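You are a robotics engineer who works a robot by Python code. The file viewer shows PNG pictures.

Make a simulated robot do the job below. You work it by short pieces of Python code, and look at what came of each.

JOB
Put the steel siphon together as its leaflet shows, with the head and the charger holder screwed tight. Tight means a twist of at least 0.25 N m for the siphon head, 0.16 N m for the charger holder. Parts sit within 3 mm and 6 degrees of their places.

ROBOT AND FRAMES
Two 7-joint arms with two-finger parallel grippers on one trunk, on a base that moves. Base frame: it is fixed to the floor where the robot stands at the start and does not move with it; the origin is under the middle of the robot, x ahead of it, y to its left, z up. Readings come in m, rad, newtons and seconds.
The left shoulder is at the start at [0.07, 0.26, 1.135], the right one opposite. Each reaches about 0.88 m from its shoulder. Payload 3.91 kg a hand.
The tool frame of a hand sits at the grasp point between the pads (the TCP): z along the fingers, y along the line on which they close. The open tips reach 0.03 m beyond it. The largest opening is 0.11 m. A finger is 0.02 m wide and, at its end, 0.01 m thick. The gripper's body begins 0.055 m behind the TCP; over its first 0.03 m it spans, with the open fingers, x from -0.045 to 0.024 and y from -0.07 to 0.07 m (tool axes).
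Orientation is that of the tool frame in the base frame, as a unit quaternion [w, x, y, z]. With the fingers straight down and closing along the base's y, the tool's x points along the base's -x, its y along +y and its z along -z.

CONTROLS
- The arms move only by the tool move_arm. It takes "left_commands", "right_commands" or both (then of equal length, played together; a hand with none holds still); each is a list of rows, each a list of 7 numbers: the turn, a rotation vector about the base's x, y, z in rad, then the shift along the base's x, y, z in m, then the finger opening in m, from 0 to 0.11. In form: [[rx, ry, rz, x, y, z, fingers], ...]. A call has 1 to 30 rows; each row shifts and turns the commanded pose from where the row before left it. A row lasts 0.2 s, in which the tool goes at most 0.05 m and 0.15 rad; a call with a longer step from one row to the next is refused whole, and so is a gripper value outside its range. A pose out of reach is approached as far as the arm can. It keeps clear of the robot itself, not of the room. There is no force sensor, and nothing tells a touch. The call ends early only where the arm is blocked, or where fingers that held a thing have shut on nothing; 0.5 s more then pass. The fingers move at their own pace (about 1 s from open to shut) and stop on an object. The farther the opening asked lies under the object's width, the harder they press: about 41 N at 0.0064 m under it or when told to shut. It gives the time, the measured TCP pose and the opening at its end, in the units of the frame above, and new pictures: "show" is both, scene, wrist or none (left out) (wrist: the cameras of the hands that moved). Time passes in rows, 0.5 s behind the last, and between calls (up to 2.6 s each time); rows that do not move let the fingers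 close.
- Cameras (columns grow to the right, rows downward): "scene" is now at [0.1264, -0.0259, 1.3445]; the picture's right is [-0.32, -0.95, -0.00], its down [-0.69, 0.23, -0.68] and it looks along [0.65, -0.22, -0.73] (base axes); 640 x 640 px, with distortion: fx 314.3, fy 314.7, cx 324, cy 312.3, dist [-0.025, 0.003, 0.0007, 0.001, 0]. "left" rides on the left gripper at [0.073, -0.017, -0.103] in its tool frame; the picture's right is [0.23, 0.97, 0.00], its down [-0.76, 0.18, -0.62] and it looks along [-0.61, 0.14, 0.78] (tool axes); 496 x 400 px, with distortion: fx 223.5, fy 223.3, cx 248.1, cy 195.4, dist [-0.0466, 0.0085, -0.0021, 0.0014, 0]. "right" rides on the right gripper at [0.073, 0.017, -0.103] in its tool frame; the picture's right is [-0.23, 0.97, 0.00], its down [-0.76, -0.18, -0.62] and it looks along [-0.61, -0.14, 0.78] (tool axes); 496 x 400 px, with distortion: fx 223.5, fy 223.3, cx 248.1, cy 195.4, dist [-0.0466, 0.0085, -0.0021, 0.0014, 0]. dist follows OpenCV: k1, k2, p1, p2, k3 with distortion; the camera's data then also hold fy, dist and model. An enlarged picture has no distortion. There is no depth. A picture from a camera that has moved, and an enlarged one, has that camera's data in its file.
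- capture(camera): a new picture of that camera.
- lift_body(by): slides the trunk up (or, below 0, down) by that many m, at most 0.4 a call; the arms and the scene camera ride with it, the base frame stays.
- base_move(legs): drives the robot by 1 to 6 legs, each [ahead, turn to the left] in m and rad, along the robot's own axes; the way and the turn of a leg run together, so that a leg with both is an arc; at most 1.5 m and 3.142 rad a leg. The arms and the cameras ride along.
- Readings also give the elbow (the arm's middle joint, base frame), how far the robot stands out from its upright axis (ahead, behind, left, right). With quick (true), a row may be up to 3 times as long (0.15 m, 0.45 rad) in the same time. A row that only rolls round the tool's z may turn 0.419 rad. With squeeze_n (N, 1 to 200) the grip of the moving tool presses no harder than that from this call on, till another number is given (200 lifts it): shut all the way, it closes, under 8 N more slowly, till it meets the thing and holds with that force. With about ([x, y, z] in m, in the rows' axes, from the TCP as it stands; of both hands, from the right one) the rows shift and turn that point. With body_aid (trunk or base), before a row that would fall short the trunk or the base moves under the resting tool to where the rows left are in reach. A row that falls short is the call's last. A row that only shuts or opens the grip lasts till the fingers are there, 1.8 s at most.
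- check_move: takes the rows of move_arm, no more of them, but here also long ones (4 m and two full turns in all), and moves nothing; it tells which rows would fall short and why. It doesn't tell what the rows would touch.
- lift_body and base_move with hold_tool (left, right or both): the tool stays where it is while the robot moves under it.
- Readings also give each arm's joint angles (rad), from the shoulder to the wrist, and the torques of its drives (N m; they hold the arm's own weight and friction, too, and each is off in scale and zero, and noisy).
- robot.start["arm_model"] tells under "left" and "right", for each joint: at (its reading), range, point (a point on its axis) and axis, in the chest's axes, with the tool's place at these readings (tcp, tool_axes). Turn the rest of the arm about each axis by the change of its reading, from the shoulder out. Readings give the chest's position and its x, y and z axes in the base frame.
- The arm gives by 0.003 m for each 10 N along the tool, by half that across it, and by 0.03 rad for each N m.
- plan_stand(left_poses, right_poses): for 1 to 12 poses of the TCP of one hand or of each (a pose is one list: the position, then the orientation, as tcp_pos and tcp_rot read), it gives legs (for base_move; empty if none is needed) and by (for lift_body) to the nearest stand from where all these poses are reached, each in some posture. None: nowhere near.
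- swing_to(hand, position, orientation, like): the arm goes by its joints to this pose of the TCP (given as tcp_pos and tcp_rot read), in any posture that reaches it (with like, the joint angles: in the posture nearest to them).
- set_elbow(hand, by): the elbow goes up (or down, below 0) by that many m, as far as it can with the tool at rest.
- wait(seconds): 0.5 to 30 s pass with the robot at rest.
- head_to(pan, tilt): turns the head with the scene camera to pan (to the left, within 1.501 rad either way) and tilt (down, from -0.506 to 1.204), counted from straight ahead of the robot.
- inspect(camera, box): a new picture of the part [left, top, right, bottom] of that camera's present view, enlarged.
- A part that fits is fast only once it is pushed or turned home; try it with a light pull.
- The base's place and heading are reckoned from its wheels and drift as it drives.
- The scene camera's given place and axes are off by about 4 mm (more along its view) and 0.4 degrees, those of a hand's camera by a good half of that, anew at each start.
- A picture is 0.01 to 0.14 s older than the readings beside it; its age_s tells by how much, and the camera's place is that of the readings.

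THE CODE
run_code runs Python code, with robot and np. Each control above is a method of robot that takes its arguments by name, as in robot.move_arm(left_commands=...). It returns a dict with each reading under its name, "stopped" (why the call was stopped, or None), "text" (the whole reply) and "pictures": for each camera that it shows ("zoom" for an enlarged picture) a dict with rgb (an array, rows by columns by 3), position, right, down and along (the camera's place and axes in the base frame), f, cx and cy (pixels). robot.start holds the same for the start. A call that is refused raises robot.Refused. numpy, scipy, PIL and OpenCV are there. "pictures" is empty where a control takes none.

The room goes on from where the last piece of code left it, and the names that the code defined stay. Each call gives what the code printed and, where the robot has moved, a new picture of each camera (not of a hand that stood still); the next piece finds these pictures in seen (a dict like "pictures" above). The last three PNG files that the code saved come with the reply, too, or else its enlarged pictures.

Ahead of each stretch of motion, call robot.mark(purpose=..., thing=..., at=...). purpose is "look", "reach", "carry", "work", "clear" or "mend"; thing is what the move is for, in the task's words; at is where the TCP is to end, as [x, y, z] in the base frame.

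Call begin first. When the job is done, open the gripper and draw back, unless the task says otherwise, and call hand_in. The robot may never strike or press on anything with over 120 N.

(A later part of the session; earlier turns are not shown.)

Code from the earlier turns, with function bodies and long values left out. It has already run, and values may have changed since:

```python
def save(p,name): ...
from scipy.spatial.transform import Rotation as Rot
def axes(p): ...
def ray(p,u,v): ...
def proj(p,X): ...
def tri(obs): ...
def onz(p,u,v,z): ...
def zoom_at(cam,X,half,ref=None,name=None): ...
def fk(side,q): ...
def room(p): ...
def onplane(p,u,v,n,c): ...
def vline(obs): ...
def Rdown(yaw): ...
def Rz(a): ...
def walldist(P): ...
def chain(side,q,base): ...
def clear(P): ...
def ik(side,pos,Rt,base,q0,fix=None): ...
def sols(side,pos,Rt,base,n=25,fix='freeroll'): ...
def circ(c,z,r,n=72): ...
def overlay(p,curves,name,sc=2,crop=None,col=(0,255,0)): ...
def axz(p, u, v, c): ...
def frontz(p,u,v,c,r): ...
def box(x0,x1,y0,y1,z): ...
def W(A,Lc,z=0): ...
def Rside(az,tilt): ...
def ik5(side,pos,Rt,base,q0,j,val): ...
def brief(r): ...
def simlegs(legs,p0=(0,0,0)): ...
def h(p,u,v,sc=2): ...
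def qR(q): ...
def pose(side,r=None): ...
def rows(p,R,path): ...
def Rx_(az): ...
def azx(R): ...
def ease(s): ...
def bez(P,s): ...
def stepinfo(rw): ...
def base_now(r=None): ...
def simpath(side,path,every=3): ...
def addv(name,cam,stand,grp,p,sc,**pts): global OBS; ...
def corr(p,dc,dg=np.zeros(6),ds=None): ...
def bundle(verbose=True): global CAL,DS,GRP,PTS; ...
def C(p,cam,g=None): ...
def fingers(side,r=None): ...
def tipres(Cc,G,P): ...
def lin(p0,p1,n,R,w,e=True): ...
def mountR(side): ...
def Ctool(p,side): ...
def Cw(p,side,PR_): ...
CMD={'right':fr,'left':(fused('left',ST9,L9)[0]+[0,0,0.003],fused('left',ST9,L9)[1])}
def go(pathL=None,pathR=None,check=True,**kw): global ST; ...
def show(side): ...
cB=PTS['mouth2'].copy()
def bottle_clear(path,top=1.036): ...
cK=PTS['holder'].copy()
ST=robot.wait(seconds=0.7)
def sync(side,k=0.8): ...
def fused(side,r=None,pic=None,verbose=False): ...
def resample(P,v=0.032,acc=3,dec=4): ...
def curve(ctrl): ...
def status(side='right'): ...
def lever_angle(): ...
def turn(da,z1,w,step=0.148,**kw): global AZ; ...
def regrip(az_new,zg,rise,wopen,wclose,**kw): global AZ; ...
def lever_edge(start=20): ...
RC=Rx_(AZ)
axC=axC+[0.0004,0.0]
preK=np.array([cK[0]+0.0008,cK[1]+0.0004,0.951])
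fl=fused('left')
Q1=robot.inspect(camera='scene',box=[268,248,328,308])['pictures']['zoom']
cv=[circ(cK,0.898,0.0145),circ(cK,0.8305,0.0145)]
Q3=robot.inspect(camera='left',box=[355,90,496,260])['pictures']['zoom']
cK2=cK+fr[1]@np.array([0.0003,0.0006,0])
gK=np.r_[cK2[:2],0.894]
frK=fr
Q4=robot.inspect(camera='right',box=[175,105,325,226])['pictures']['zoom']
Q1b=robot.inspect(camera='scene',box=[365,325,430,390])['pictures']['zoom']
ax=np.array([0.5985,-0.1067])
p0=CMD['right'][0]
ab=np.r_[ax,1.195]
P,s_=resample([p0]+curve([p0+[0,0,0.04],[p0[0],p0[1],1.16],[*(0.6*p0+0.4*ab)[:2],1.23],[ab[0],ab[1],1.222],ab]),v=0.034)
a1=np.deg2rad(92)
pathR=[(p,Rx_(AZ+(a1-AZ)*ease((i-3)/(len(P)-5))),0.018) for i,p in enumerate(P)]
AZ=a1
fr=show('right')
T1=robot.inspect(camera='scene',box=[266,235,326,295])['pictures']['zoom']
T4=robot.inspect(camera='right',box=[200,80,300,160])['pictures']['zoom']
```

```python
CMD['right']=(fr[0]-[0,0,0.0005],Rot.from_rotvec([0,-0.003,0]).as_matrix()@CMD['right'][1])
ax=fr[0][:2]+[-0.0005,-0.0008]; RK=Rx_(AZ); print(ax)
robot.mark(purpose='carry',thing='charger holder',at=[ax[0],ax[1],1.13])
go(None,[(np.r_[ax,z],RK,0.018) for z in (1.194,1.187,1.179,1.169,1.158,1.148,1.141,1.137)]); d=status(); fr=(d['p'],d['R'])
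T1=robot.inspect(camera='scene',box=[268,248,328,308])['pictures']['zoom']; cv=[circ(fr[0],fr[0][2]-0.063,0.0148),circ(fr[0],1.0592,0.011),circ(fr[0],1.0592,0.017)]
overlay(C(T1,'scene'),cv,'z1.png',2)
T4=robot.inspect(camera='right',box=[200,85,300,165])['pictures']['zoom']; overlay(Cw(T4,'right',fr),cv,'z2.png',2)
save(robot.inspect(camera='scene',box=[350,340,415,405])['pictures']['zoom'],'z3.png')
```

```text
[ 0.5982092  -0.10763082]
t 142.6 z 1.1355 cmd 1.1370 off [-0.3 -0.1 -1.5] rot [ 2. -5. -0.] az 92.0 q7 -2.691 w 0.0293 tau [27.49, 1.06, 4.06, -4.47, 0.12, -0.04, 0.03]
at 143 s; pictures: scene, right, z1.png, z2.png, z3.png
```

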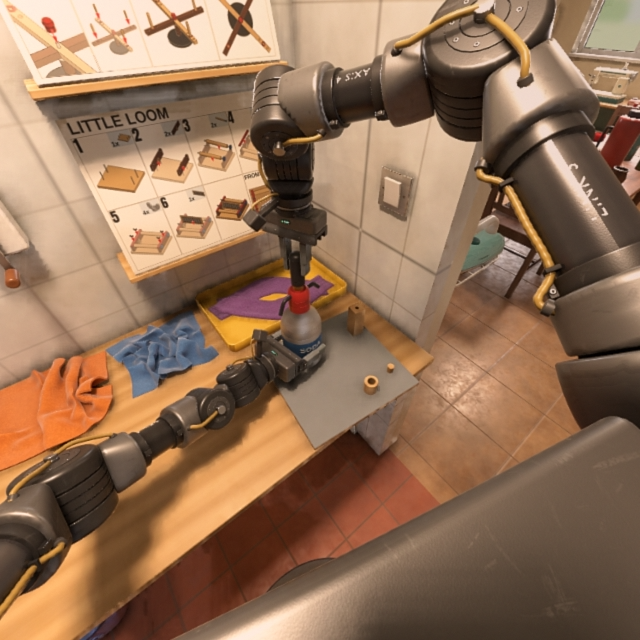

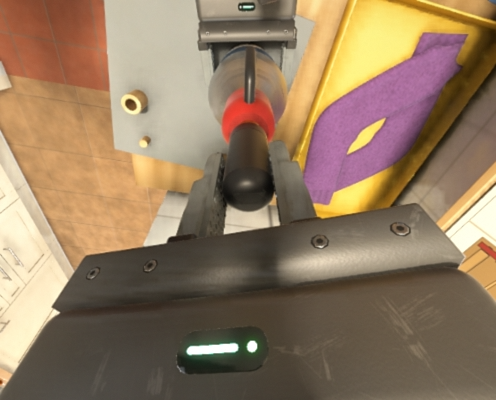

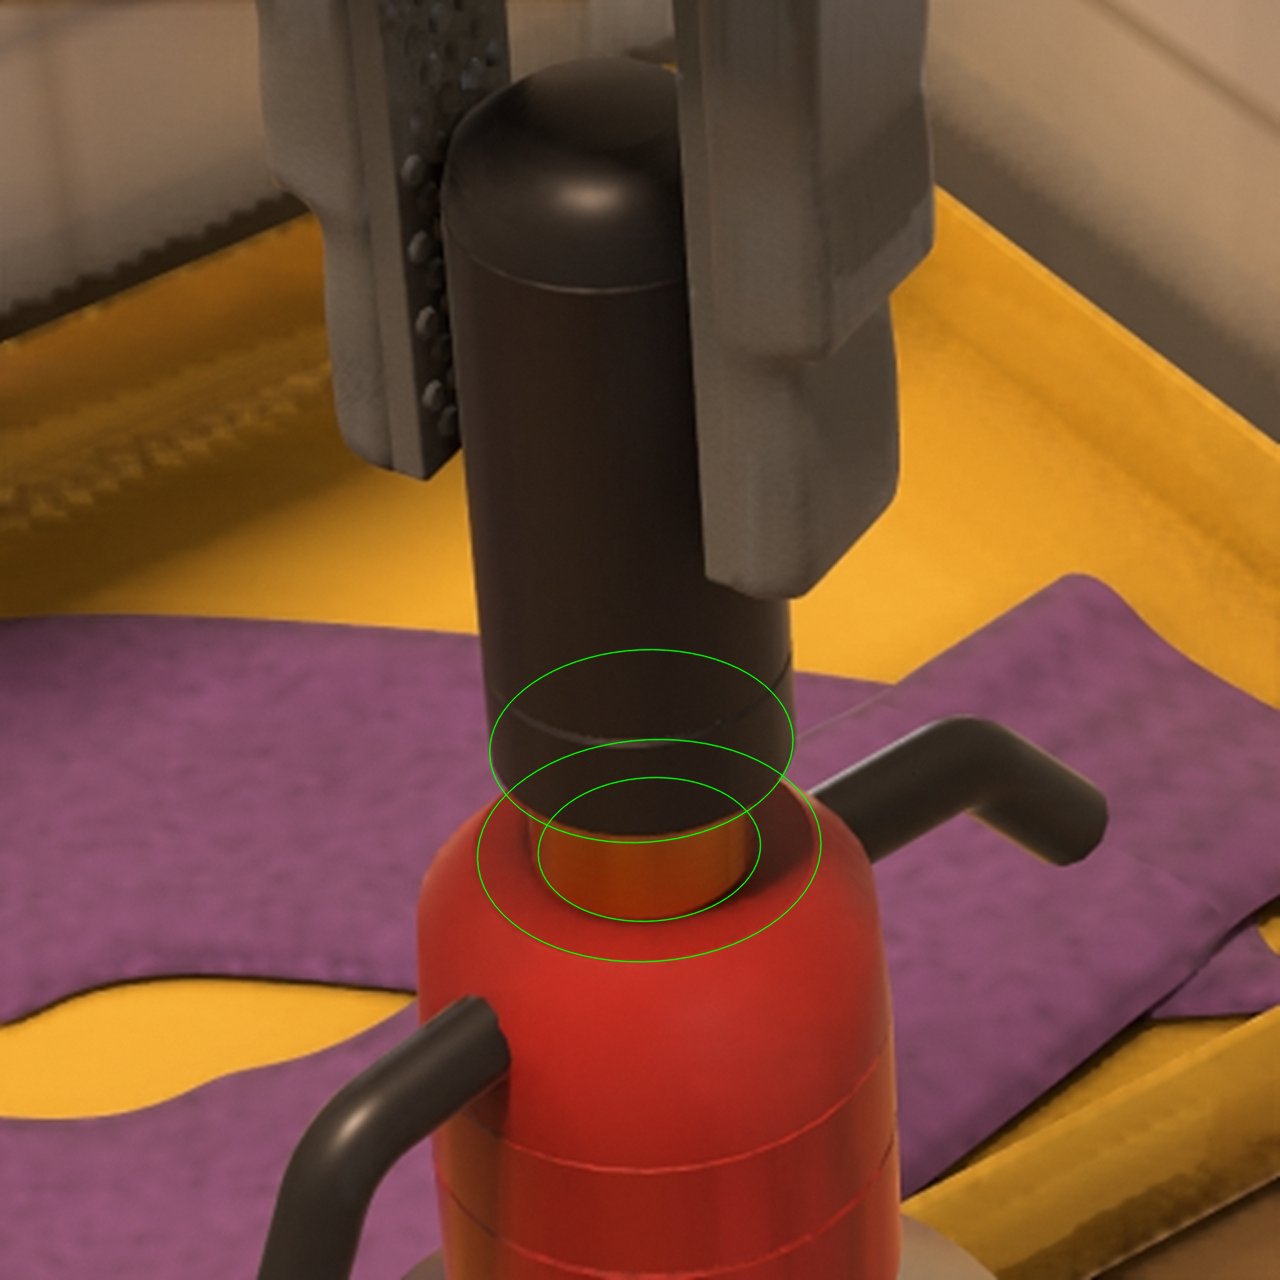

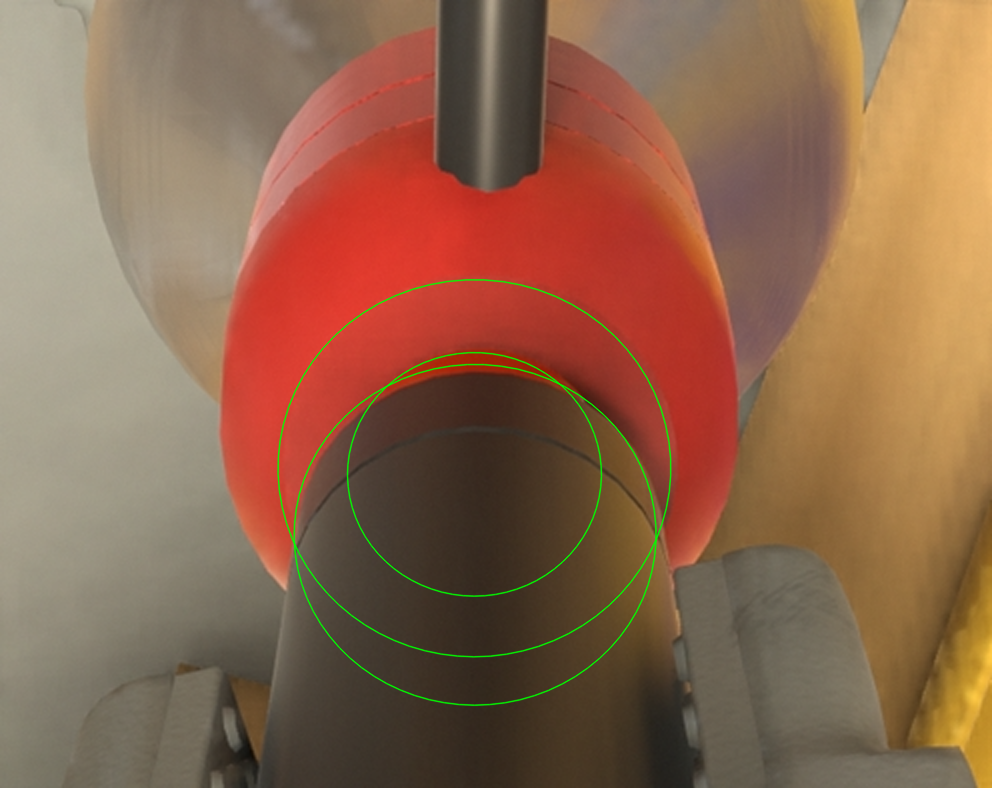

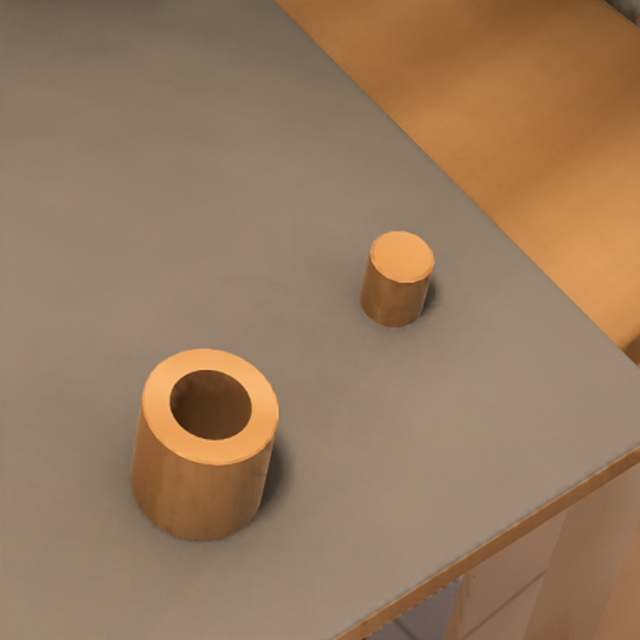

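```python
CMD['right']=(CMD['right'][0]+[0,0,-0.0011],CMD['right'][1]); ax=ax+[0.0005,0.00045]
go(None,[(np.r_[ax,z],RK,0.018) for z in (1.1352,1.1335,1.131,1.1285)]); d=status()
z=1.1285
while d['off'][2]<0.0011 and z>1.123:
    z-=0.0028; go(None,[(np.r_[ax,z+0.001],RK,0.018),(np.r_[ax,z],RK,0.018)]); d=status()
T1=robot.inspect(camera='scene',box=[268,248,328,308])['pictures']['zoom']; overlay(T1,[],'z1.png',2);
```

```text
t 143.8 z 1.1280 cmd 1.1285 off [-0.3  0.3 -0.5] rot [-0. -1. -0.] az 92.0 q7 -2.683 w 0.0294 tau [28.01, 0.8, 3.92, -4.72, -0.2, 0.01, -0.01]
t 144.4 z 1.1277 cmd 1.1257 off [-0.3  0.3  2. ] rot [-0. -2. -0.] az 92.0 q7 -2.684 w 0.0294 tau [23.53, 1.14, 2.78, -3.59, -0.02, -0.03, -0.01]
at 144 s; pictures: scene, right, z1.png
```

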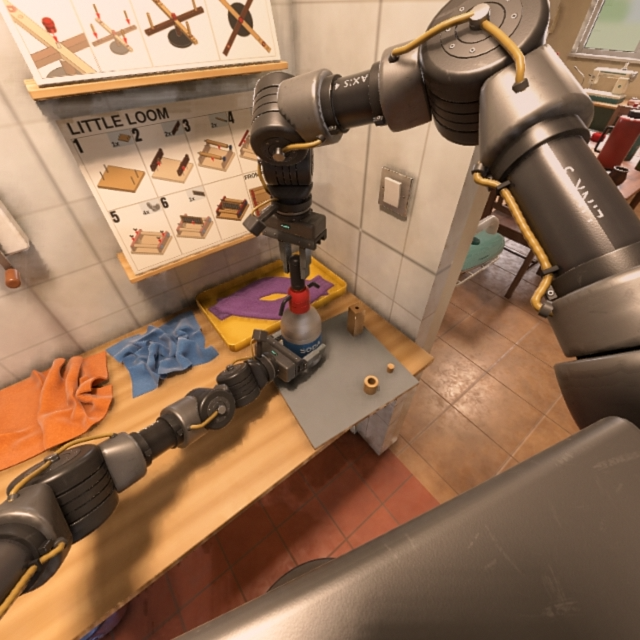

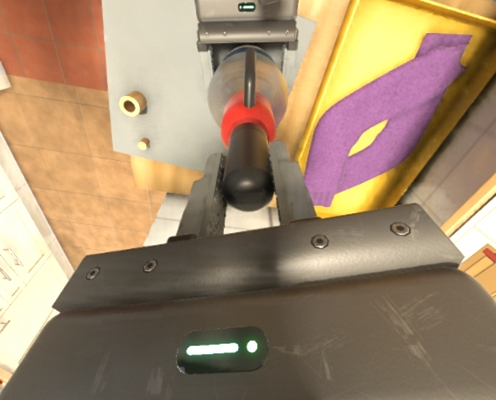

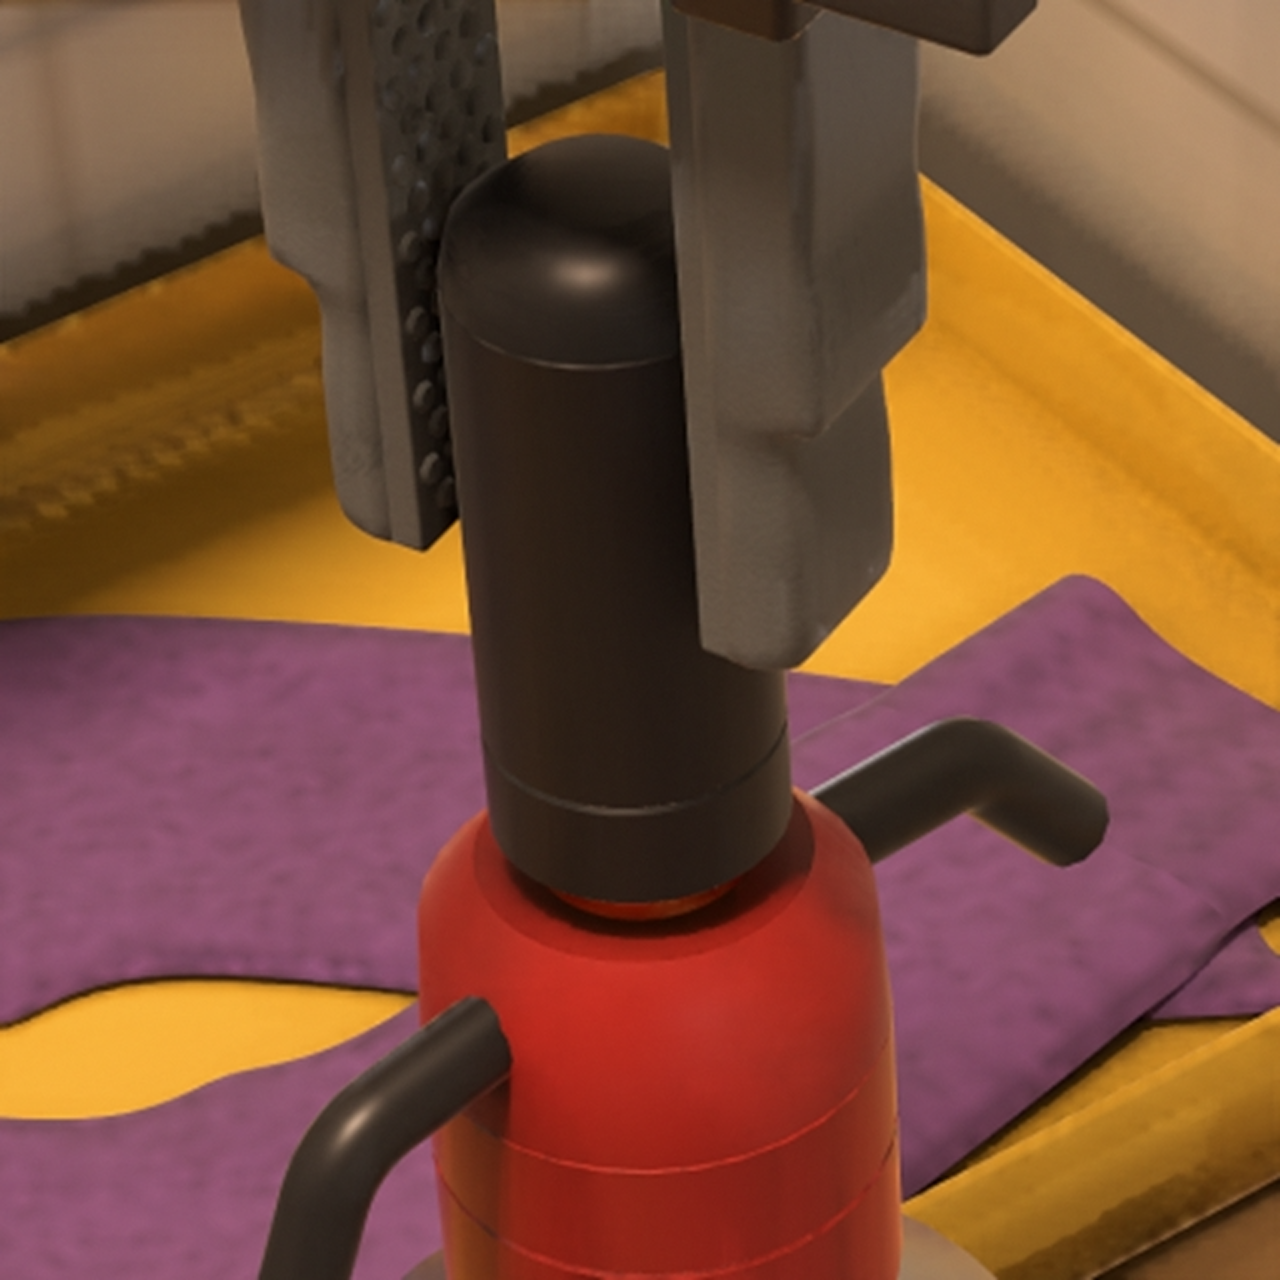

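```python
robot.mark(purpose='work',thing='charger holder',at=[ax[0],ax[1],1.123])
TURNED=0
def stroke(chunk,push):
    global d,TURNED
    while True:
        left=2.85-d['q7']
        if left<0.25: return False
        n=np.ceil(left/chunk); da=left/n
        d=turn(-da,d['z']-push-da*0.002/6.283,0.018,squeeze_n=22); TURNED+=da
        if d['tau'][6]>0.17: return True
        if walldist(np.array([ST['right_elbow']]))[0]<0.13: raise RuntimeError('elbow near wall')
print(stroke(2.0,0.0018),TURNED/6.283)
T1=robot.inspect(camera='scene',box=[268,248,328,308])['pictures']['zoom']; overlay(T1,[],'z1.png',2)
Q4=robot.inspect(camera='right',box=[175,105,325,226])['pictures']['zoom']
overlay(Ctool(Q4,'right'),[circ([0,0],frK[0][2]-0.895,0.0148),circ([0,0],frK[0][2]-0.8305,0.0148)],'z2.png',2);
```

```text
t 147.6 z 1.1283 cmd 1.1254 off [-0.1  0.   3. ] rot [-3. -3.  0.] az -13.7 q7 -0.925 w 0.0294 tau [24.25, -0.03, 3.95, -1.93, -0.37, 0.31, 0.03]
t 150.6 z 1.1280 cmd 1.1259 off [-1.8 -0.3  2. ] rot [-3. -2.  4.] az -121.6 q7 0.97 w 0.0293 tau [23.65, 0.15, 4.23, -2.44, -0.11, 0.3, 0.08]
t 153.7 z 1.1278 cmd 1.1256 off [-1.5  0.2  2.2] rot [ 0. -1.  1.] az 130.5 q7 2.84 w 0.0293 tau [25.18, 0.47, 3.67, -3.47, -0.69, -0.07, 0.07]
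False 0.8932304101013316
at 154 s; pictures: scene, right, z1.png, z2.png
```

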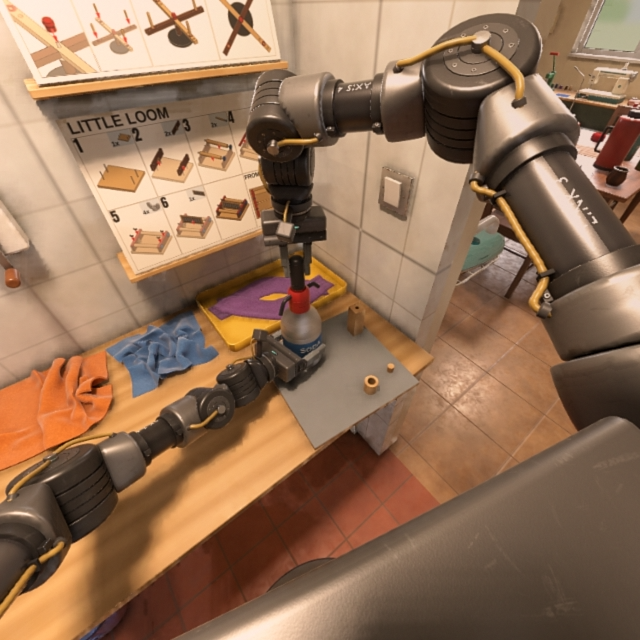

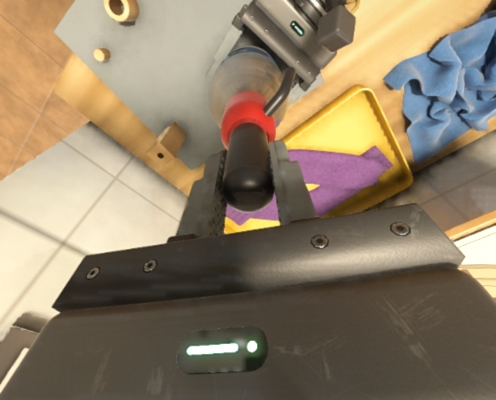

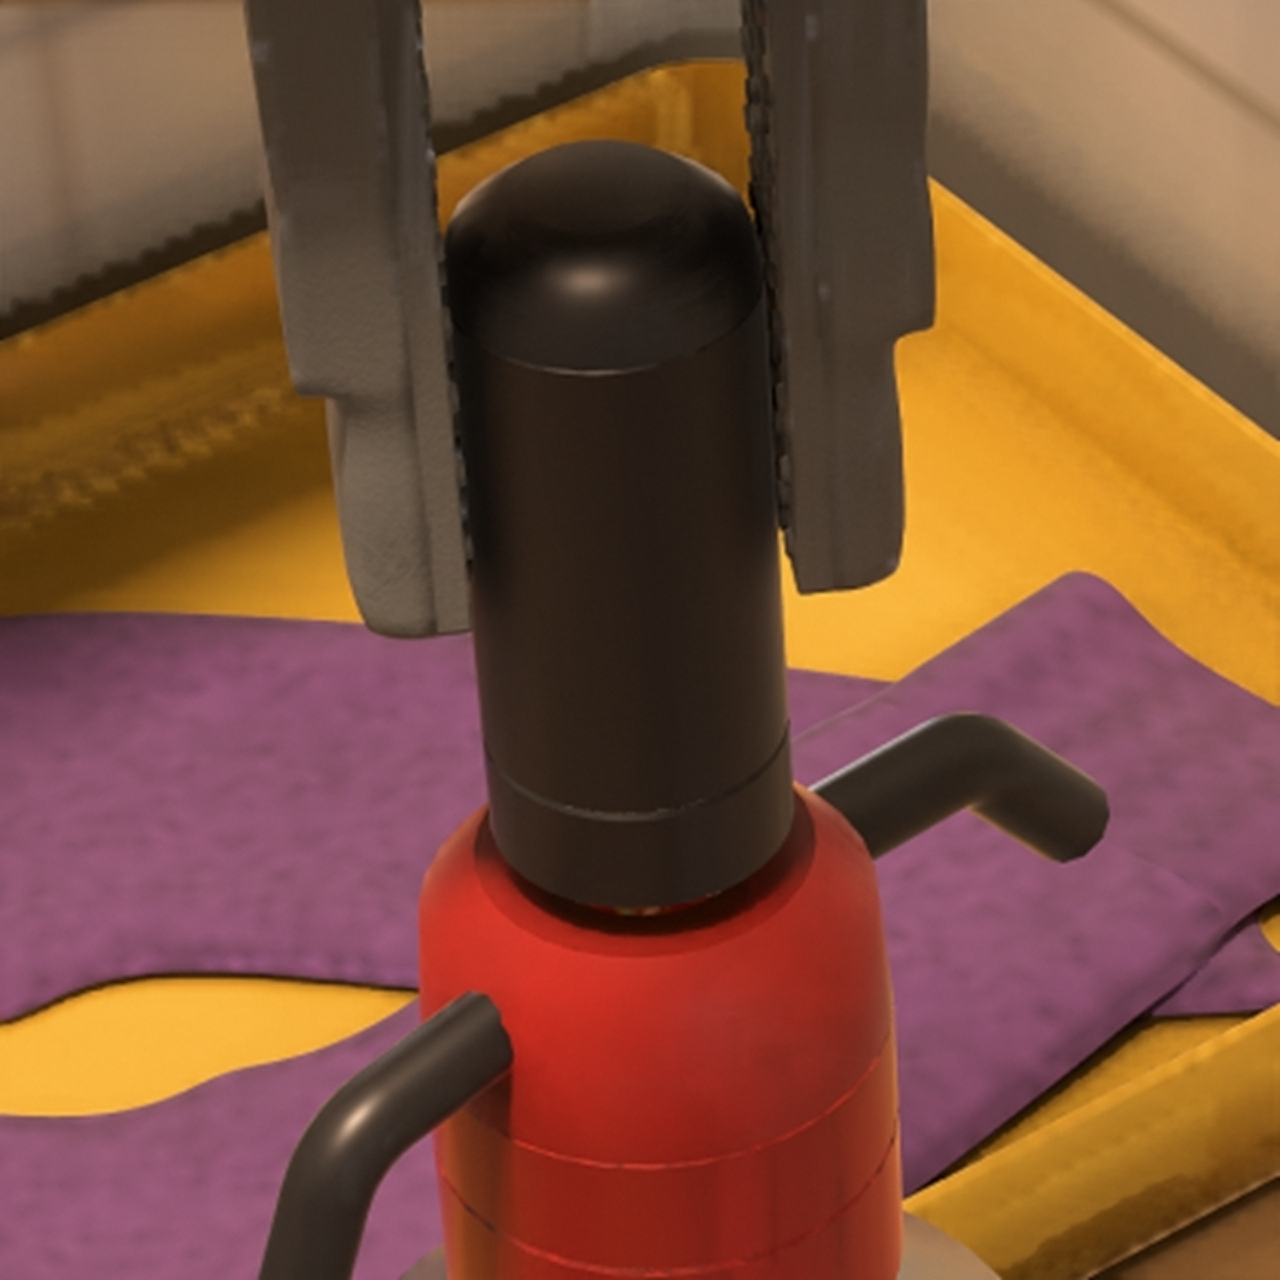

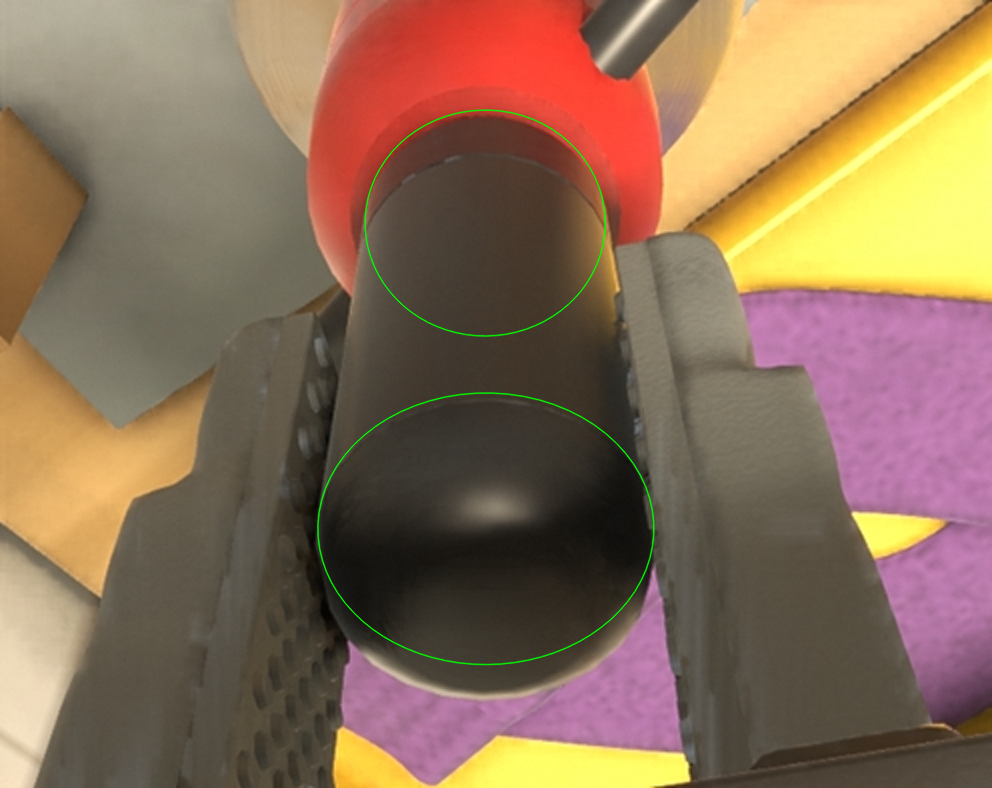

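```python
ax=ax+[-0.0006,0]
robot.mark(purpose='reach',thing='charger holder',at=[ax[0],ax[1],1.127])
d=regrip(np.deg2rad(100),1.127,0,0.044,0.018)
Q4=robot.inspect(camera='right',box=[175,105,325,226])['pictures']['zoom']
overlay(Ctool(Q4,'right'),[circ([0,0],frK[0][2]-0.895,0.0148),circ([0,0],frK[0][2]-0.8305,0.0148)],'z2.png',2)
if 0.028<d['w']<0.031:
    robot.mark(purpose='work',thing='charger holder',at=[ax[0],ax[1],1.123])
    print(stroke(1.5,0.0009),TURNED/6.283)
T1=robot.inspect(camera='scene',box=[268,248,328,308])['pictures']['zoom']; overlay(T1,[],'z1.png',2);
```

```text
t 158.8 z 1.1276 cmd 1.1270 off [-0.9  0.4  0.6] rot [ 1. -4.  2.] az 100.1 q7 -2.758 w 0.0284 tau [26.95, 1.02, 3.47, -4.56, -0.49, 0.19, 0.01]
t 161.5 z 1.1271 cmd 1.1263 off [-0.3  0.2  0.8] rot [-2. -4. -7.] az 19.2 q7 -1.482 w 0.0283 tau [26.39, 0.52, 4.51, -2.53, -0.16, 0.36, 0.07]
t 164.0 z 1.1265 cmd 1.1257 off [-0.6  0.4  0.8] rot [-2. -3.  2.] az -62.9 q7 -0.065 w 0.0283 tau [26.18, -0.29, 4.21, -2.87, -0.41, 0.29, 0.05]
t 166.3 z 1.1259 cmd 1.1252 off [-0.6  0.2  0.7] rot [-4. -2. -0.] az -146.6 q7 1.41 w 0.0283 tau [24.45, -0.01, 4.0, -2.6, -0.1, 0.27, 0.03]
t 168.8 z 1.1257 cmd 1.1245 off [-0.1 -0.   1.2] rot [-1. -0. -4.] az 130.7 q7 2.82 w 0.0283 tau [23.16, -0.33, 3.92, -1.83, -0.21, 0.54, 0.05]
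False 1.8073637858772347
at 169 s; pictures: scene, z2.png, z1.png
```

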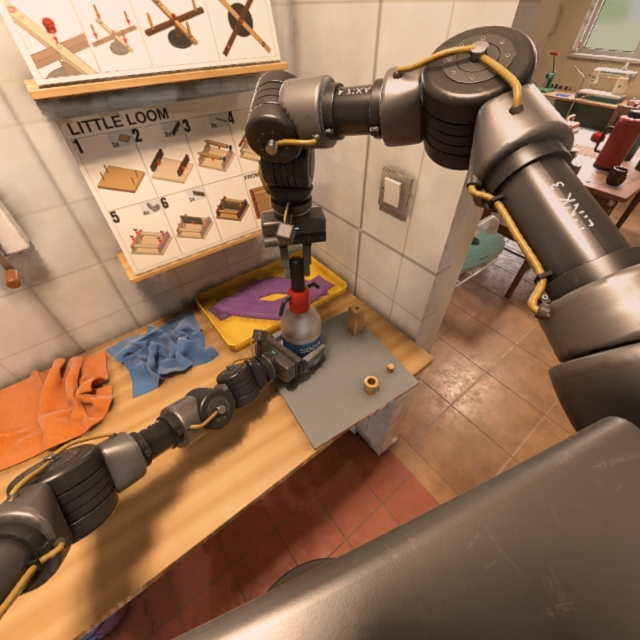

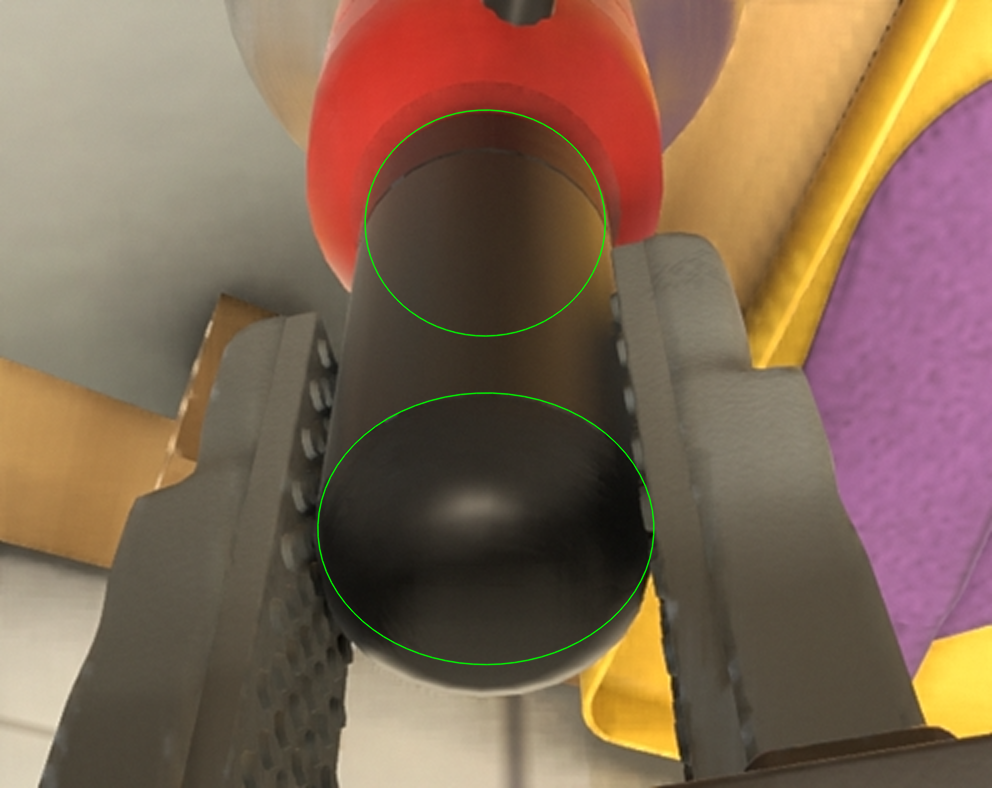

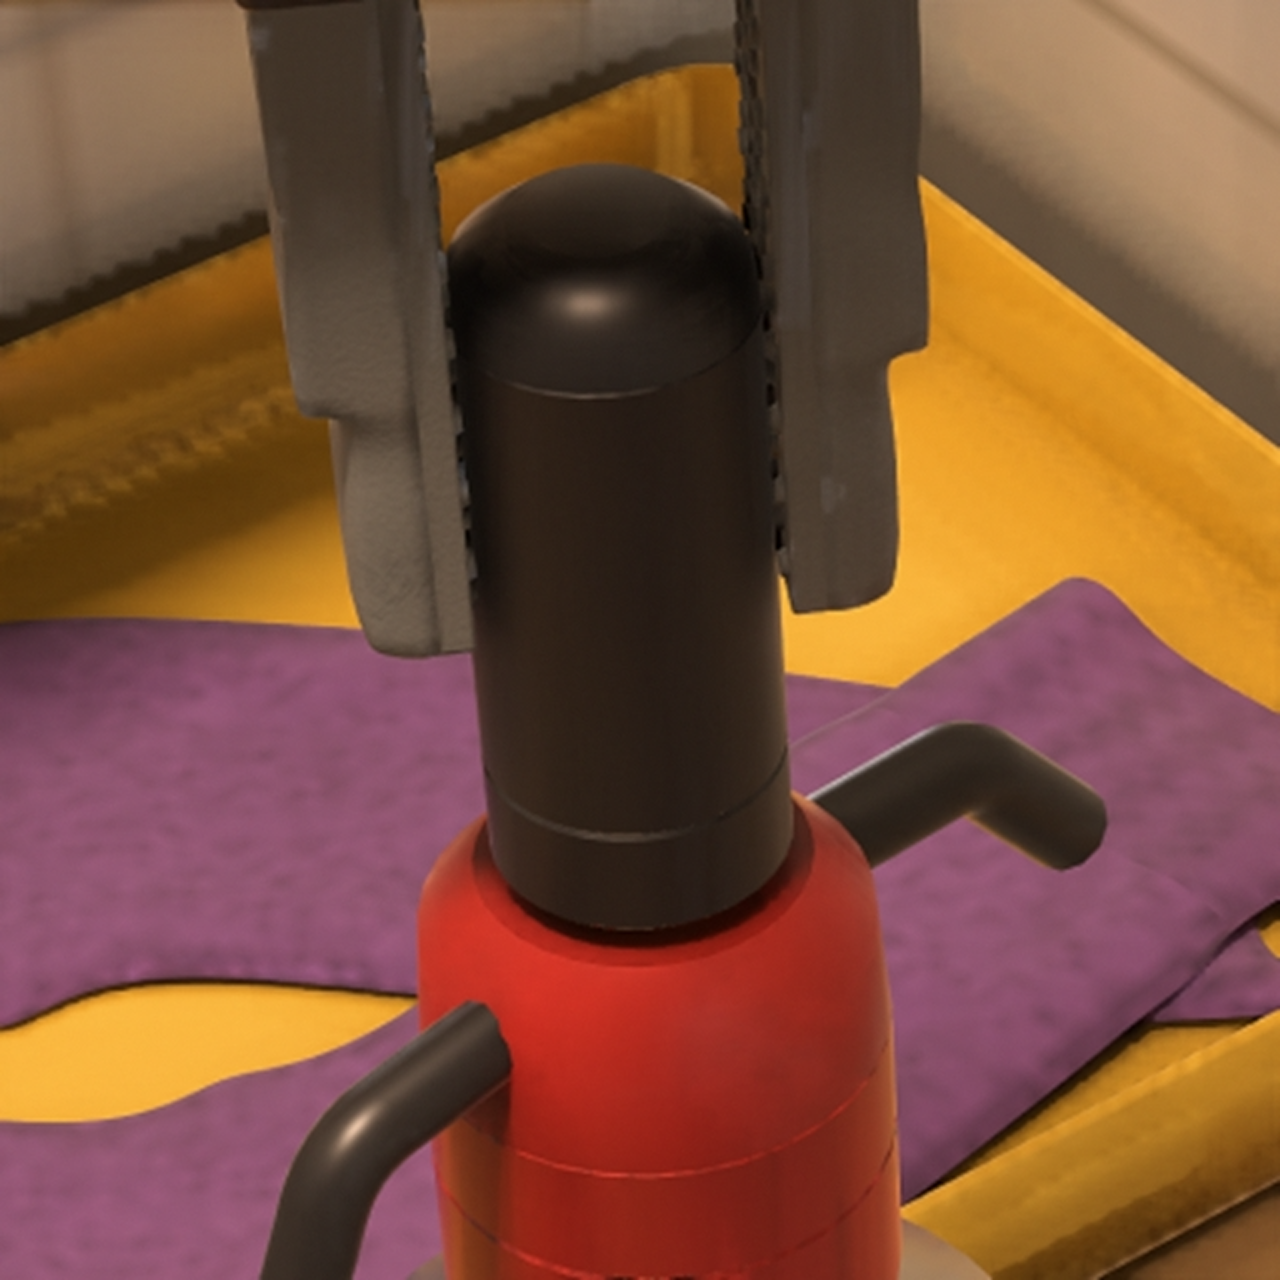

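```python
robot.mark(purpose='reach',thing='charger holder',at=[ax[0],ax[1],1.125])
d=regrip(np.deg2rad(102),1.125,0,0.044,0.018)
if 0.027<d['w']<0.031:
    robot.mark(purpose='work',thing='charger holder',at=[ax[0],ax[1],1.123])
    print(stroke(1.03,0.0008),TURNED/6.283)
T1=robot.inspect(camera='scene',box=[268,248,328,308])['pictures']['zoom']; overlay(T1,[],'z1.png',2);
```

```text
t 174.4 z 1.1232 cmd 1.1250 off [ 0.3  0.4 -1.8] rot [-1.  3. -2.] az 101.9 q7 -2.791 w 0.0284 tau [27.93, 0.46, 3.66, -3.8, -0.2, 0.12, -0.01]
t 176.2 z 1.1231 cmd 1.1221 off [-0.4  0.7  1. ] rot [ 1. -3. -3.] az 48.0 q7 -1.951 w 0.0283 tau [24.23, 0.87, 3.5, -2.71, -0.8, 0.19, 0.07]
t 178.0 z 1.1226 cmd 1.1220 off [-0.2  0.1  0.6] rot [ 1. -5. -1.] az -6.9 q7 -1.018 w 0.0283 tau [24.53, 0.53, 3.38, -2.28, -0.66, 0.21, 0.03]
t 179.9 z 1.1226 cmd 1.1215 off [-0.5  0.3  1.1] rot [-2. -9. -3.] az -62.5 q7 -0.051 w 0.0283 tau [23.37, 0.25, 3.87, -2.0, -0.22, 0.41, 0.04]
t 181.7 z 1.1221 cmd 1.1215 off [-0.5  0.5  0.6] rot [-5. -6. -1.] az -117.7 q7 0.922 w 0.0283 tau [24.97, 0.32, 3.82, -2.01, -0.16, 0.36, 0.09]
t 183.5 z 1.1214 cmd 1.1210 off [-0.7 -0.6  0.4] rot [-3. -0. -2.] az -173.1 q7 1.864 w 0.0283 tau [24.87, 0.49, 4.44, -2.39, -0.32, 0.35, 0.05]
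t 185.3 z 1.1212 cmd 1.1203 off [-0.7 -0.2  0.9] rot [ 0.  1. -5.] az 130.3 q7 2.826 w 0.0283 tau [23.89, 0.32, 3.61, -2.04, -0.6, 0.16, 0.05]
False 2.7280014854899464
at 185 s; pictures: scene, right, z1.png
```

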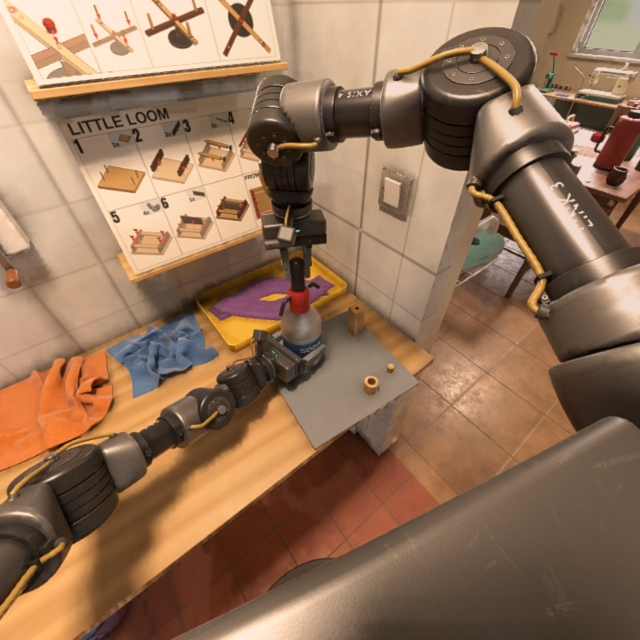

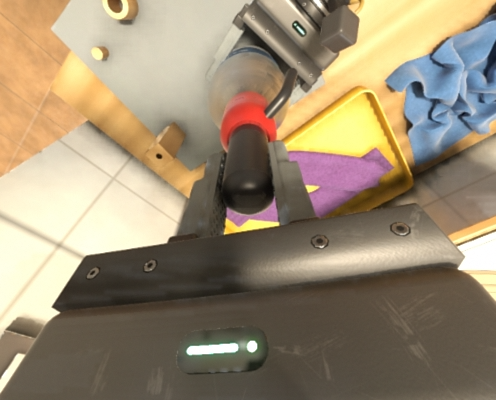

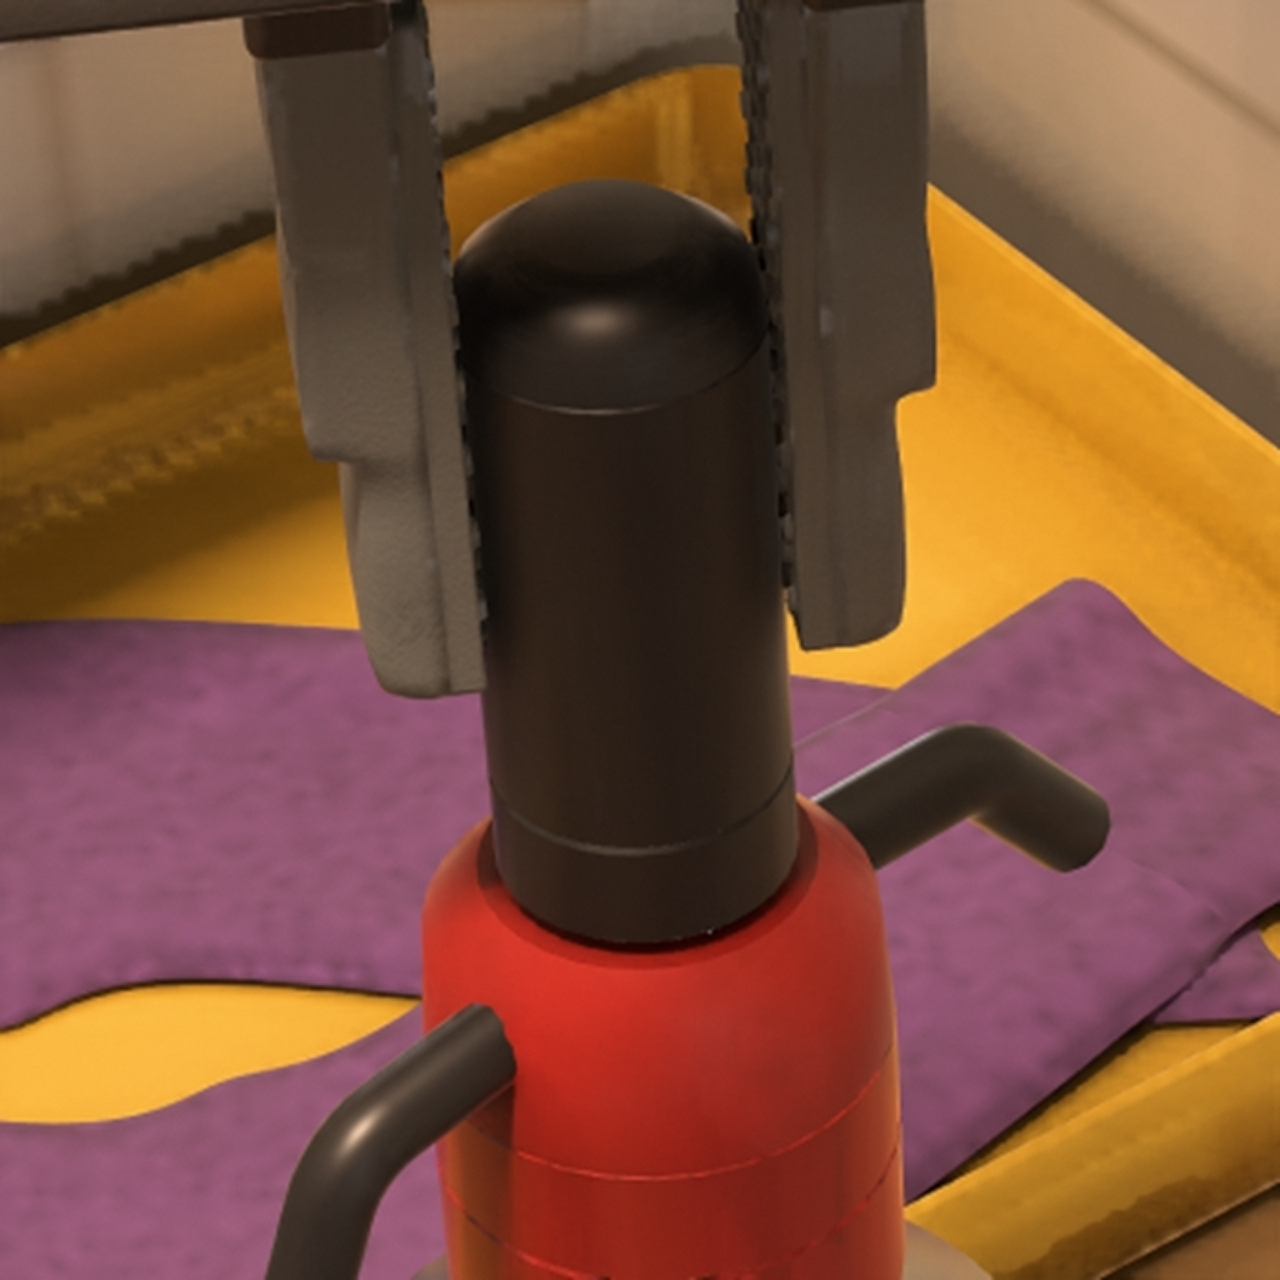

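```python
robot.mark(purpose='reach',thing='charger holder',at=[ax[0],ax[1],1.122])
d=regrip(np.deg2rad(62),1.122,0,0.044,0.018)
if 0.027<d['w']<0.031:
    robot.mark(purpose='work',thing='charger holder',at=[ax[0],ax[1],1.121])
    print(stroke(0.74,0.0008),TURNED/6.283)
T1=robot.inspect(camera='scene',box=[268,248,328,308])['pictures']['zoom']; overlay(T1,[],'z1.png',2);
```

```text
t 190.0 z 1.1203 cmd 1.1220 off [ 0.1  0.1 -1.7] rot [1. 0. 3.] az 62.2 q7 -2.169 w 0.0293 tau [28.05, 1.02, 4.61, -3.24, -0.12, 0.35, 0.06]
t 191.4 z 1.1199 cmd 1.1192 off [-0.5  0.4  0.7] rot [-1. -2.  5.] az 21.2 q7 -1.52 w 0.0293 tau [23.65, 0.58, 3.79, -2.27, -0.57, 0.21, 0.06]
t 192.9 z 1.1201 cmd 1.1189 off [0.  0.1 1.2] rot [-1. -2.  5.] az -20.5 q7 -0.796 w 0.0293 tau [23.55, 0.05, 4.15, -2.13, -0.12, 0.21, 0.18]
True 2.9580402143349778
at 193 s; pictures: scene, right, z1.png
```

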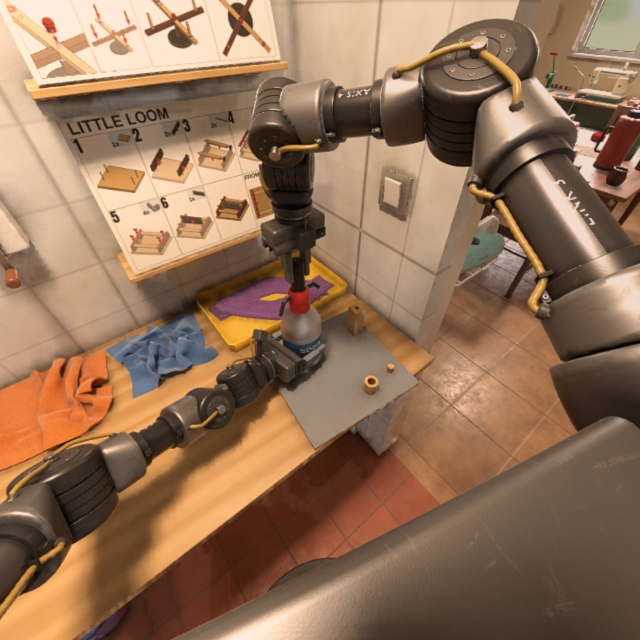

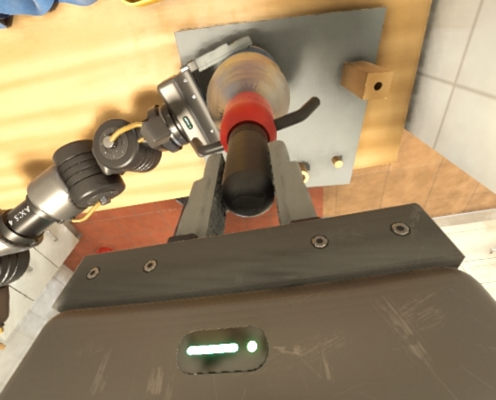

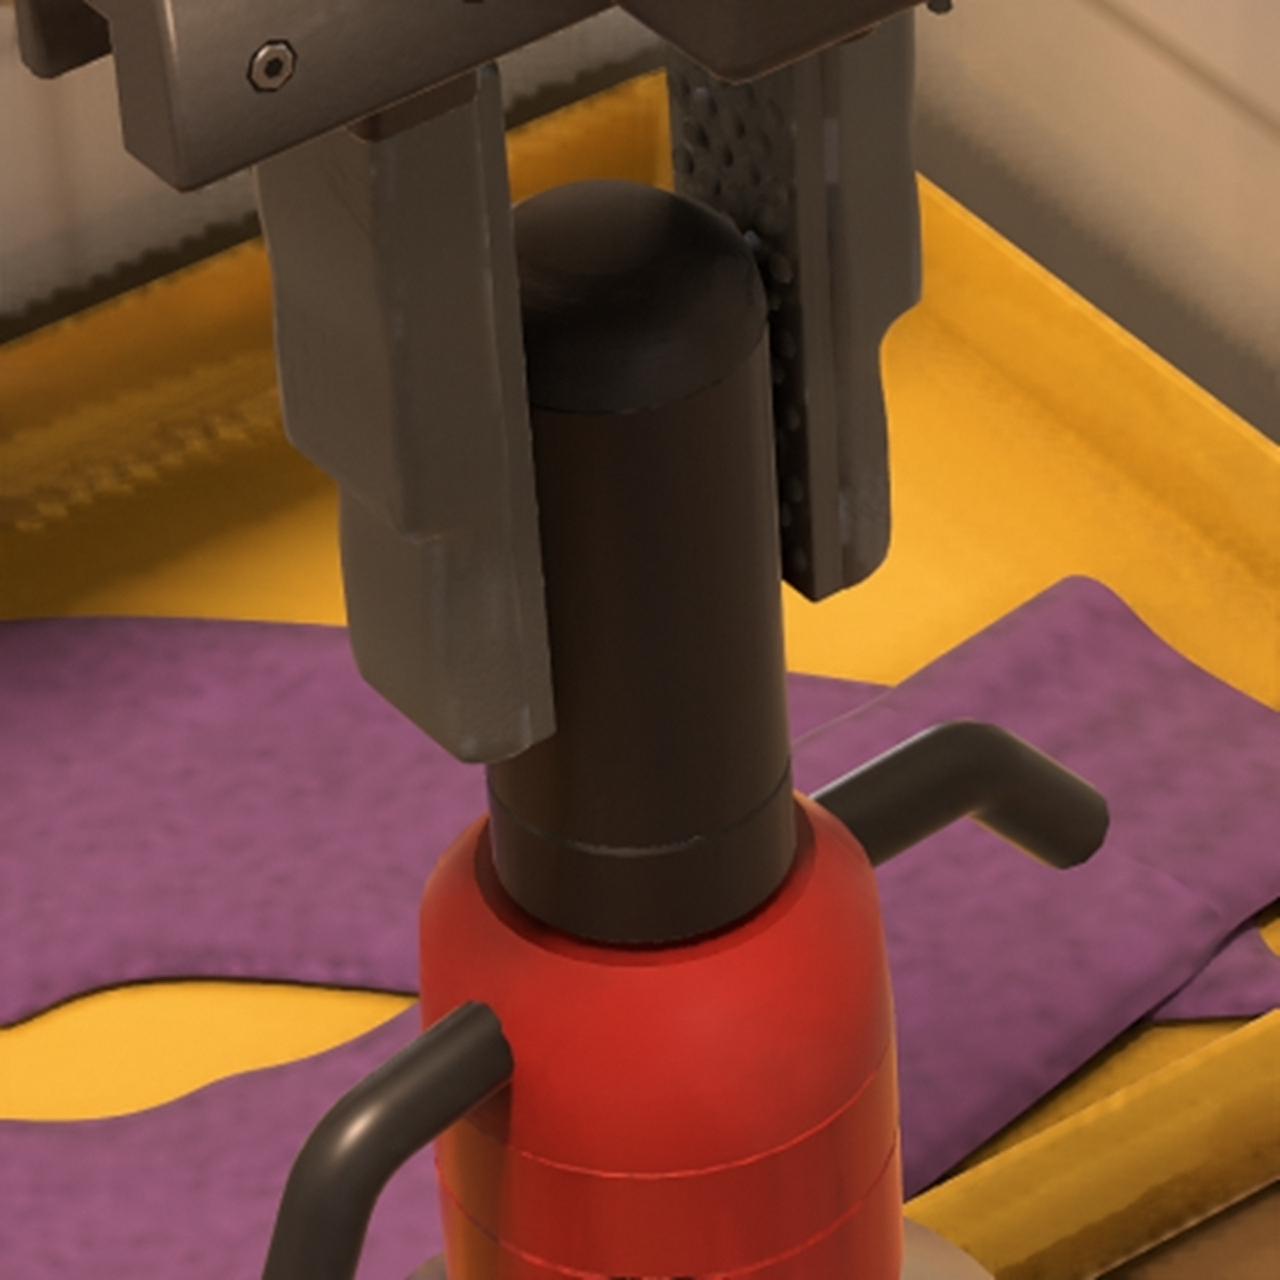

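```python
d=turn(-0.28,1.1205,0.018,step=0.075,squeeze_n=26)
print([robot.capture(camera='right').get('right_joint torques') for _ in range(2)])
T1=robot.inspect(camera='scene',box=[268,248,328,308])['pictures']['zoom']; overlay(T1,[],'z1.png',2);
```

```text
t 194.0 z 1.1205 cmd 1.1205 off [ 0.1  0.  -0. ] rot [ 1. -3. 10.] az -36.3 q7 -0.522 w 0.0292 tau [26.78, 0.19, 4.39, -2.98, -0.36, 0.34, 0.33]
[None, None]
at 194 s; pictures: scene, right, z1.png
```

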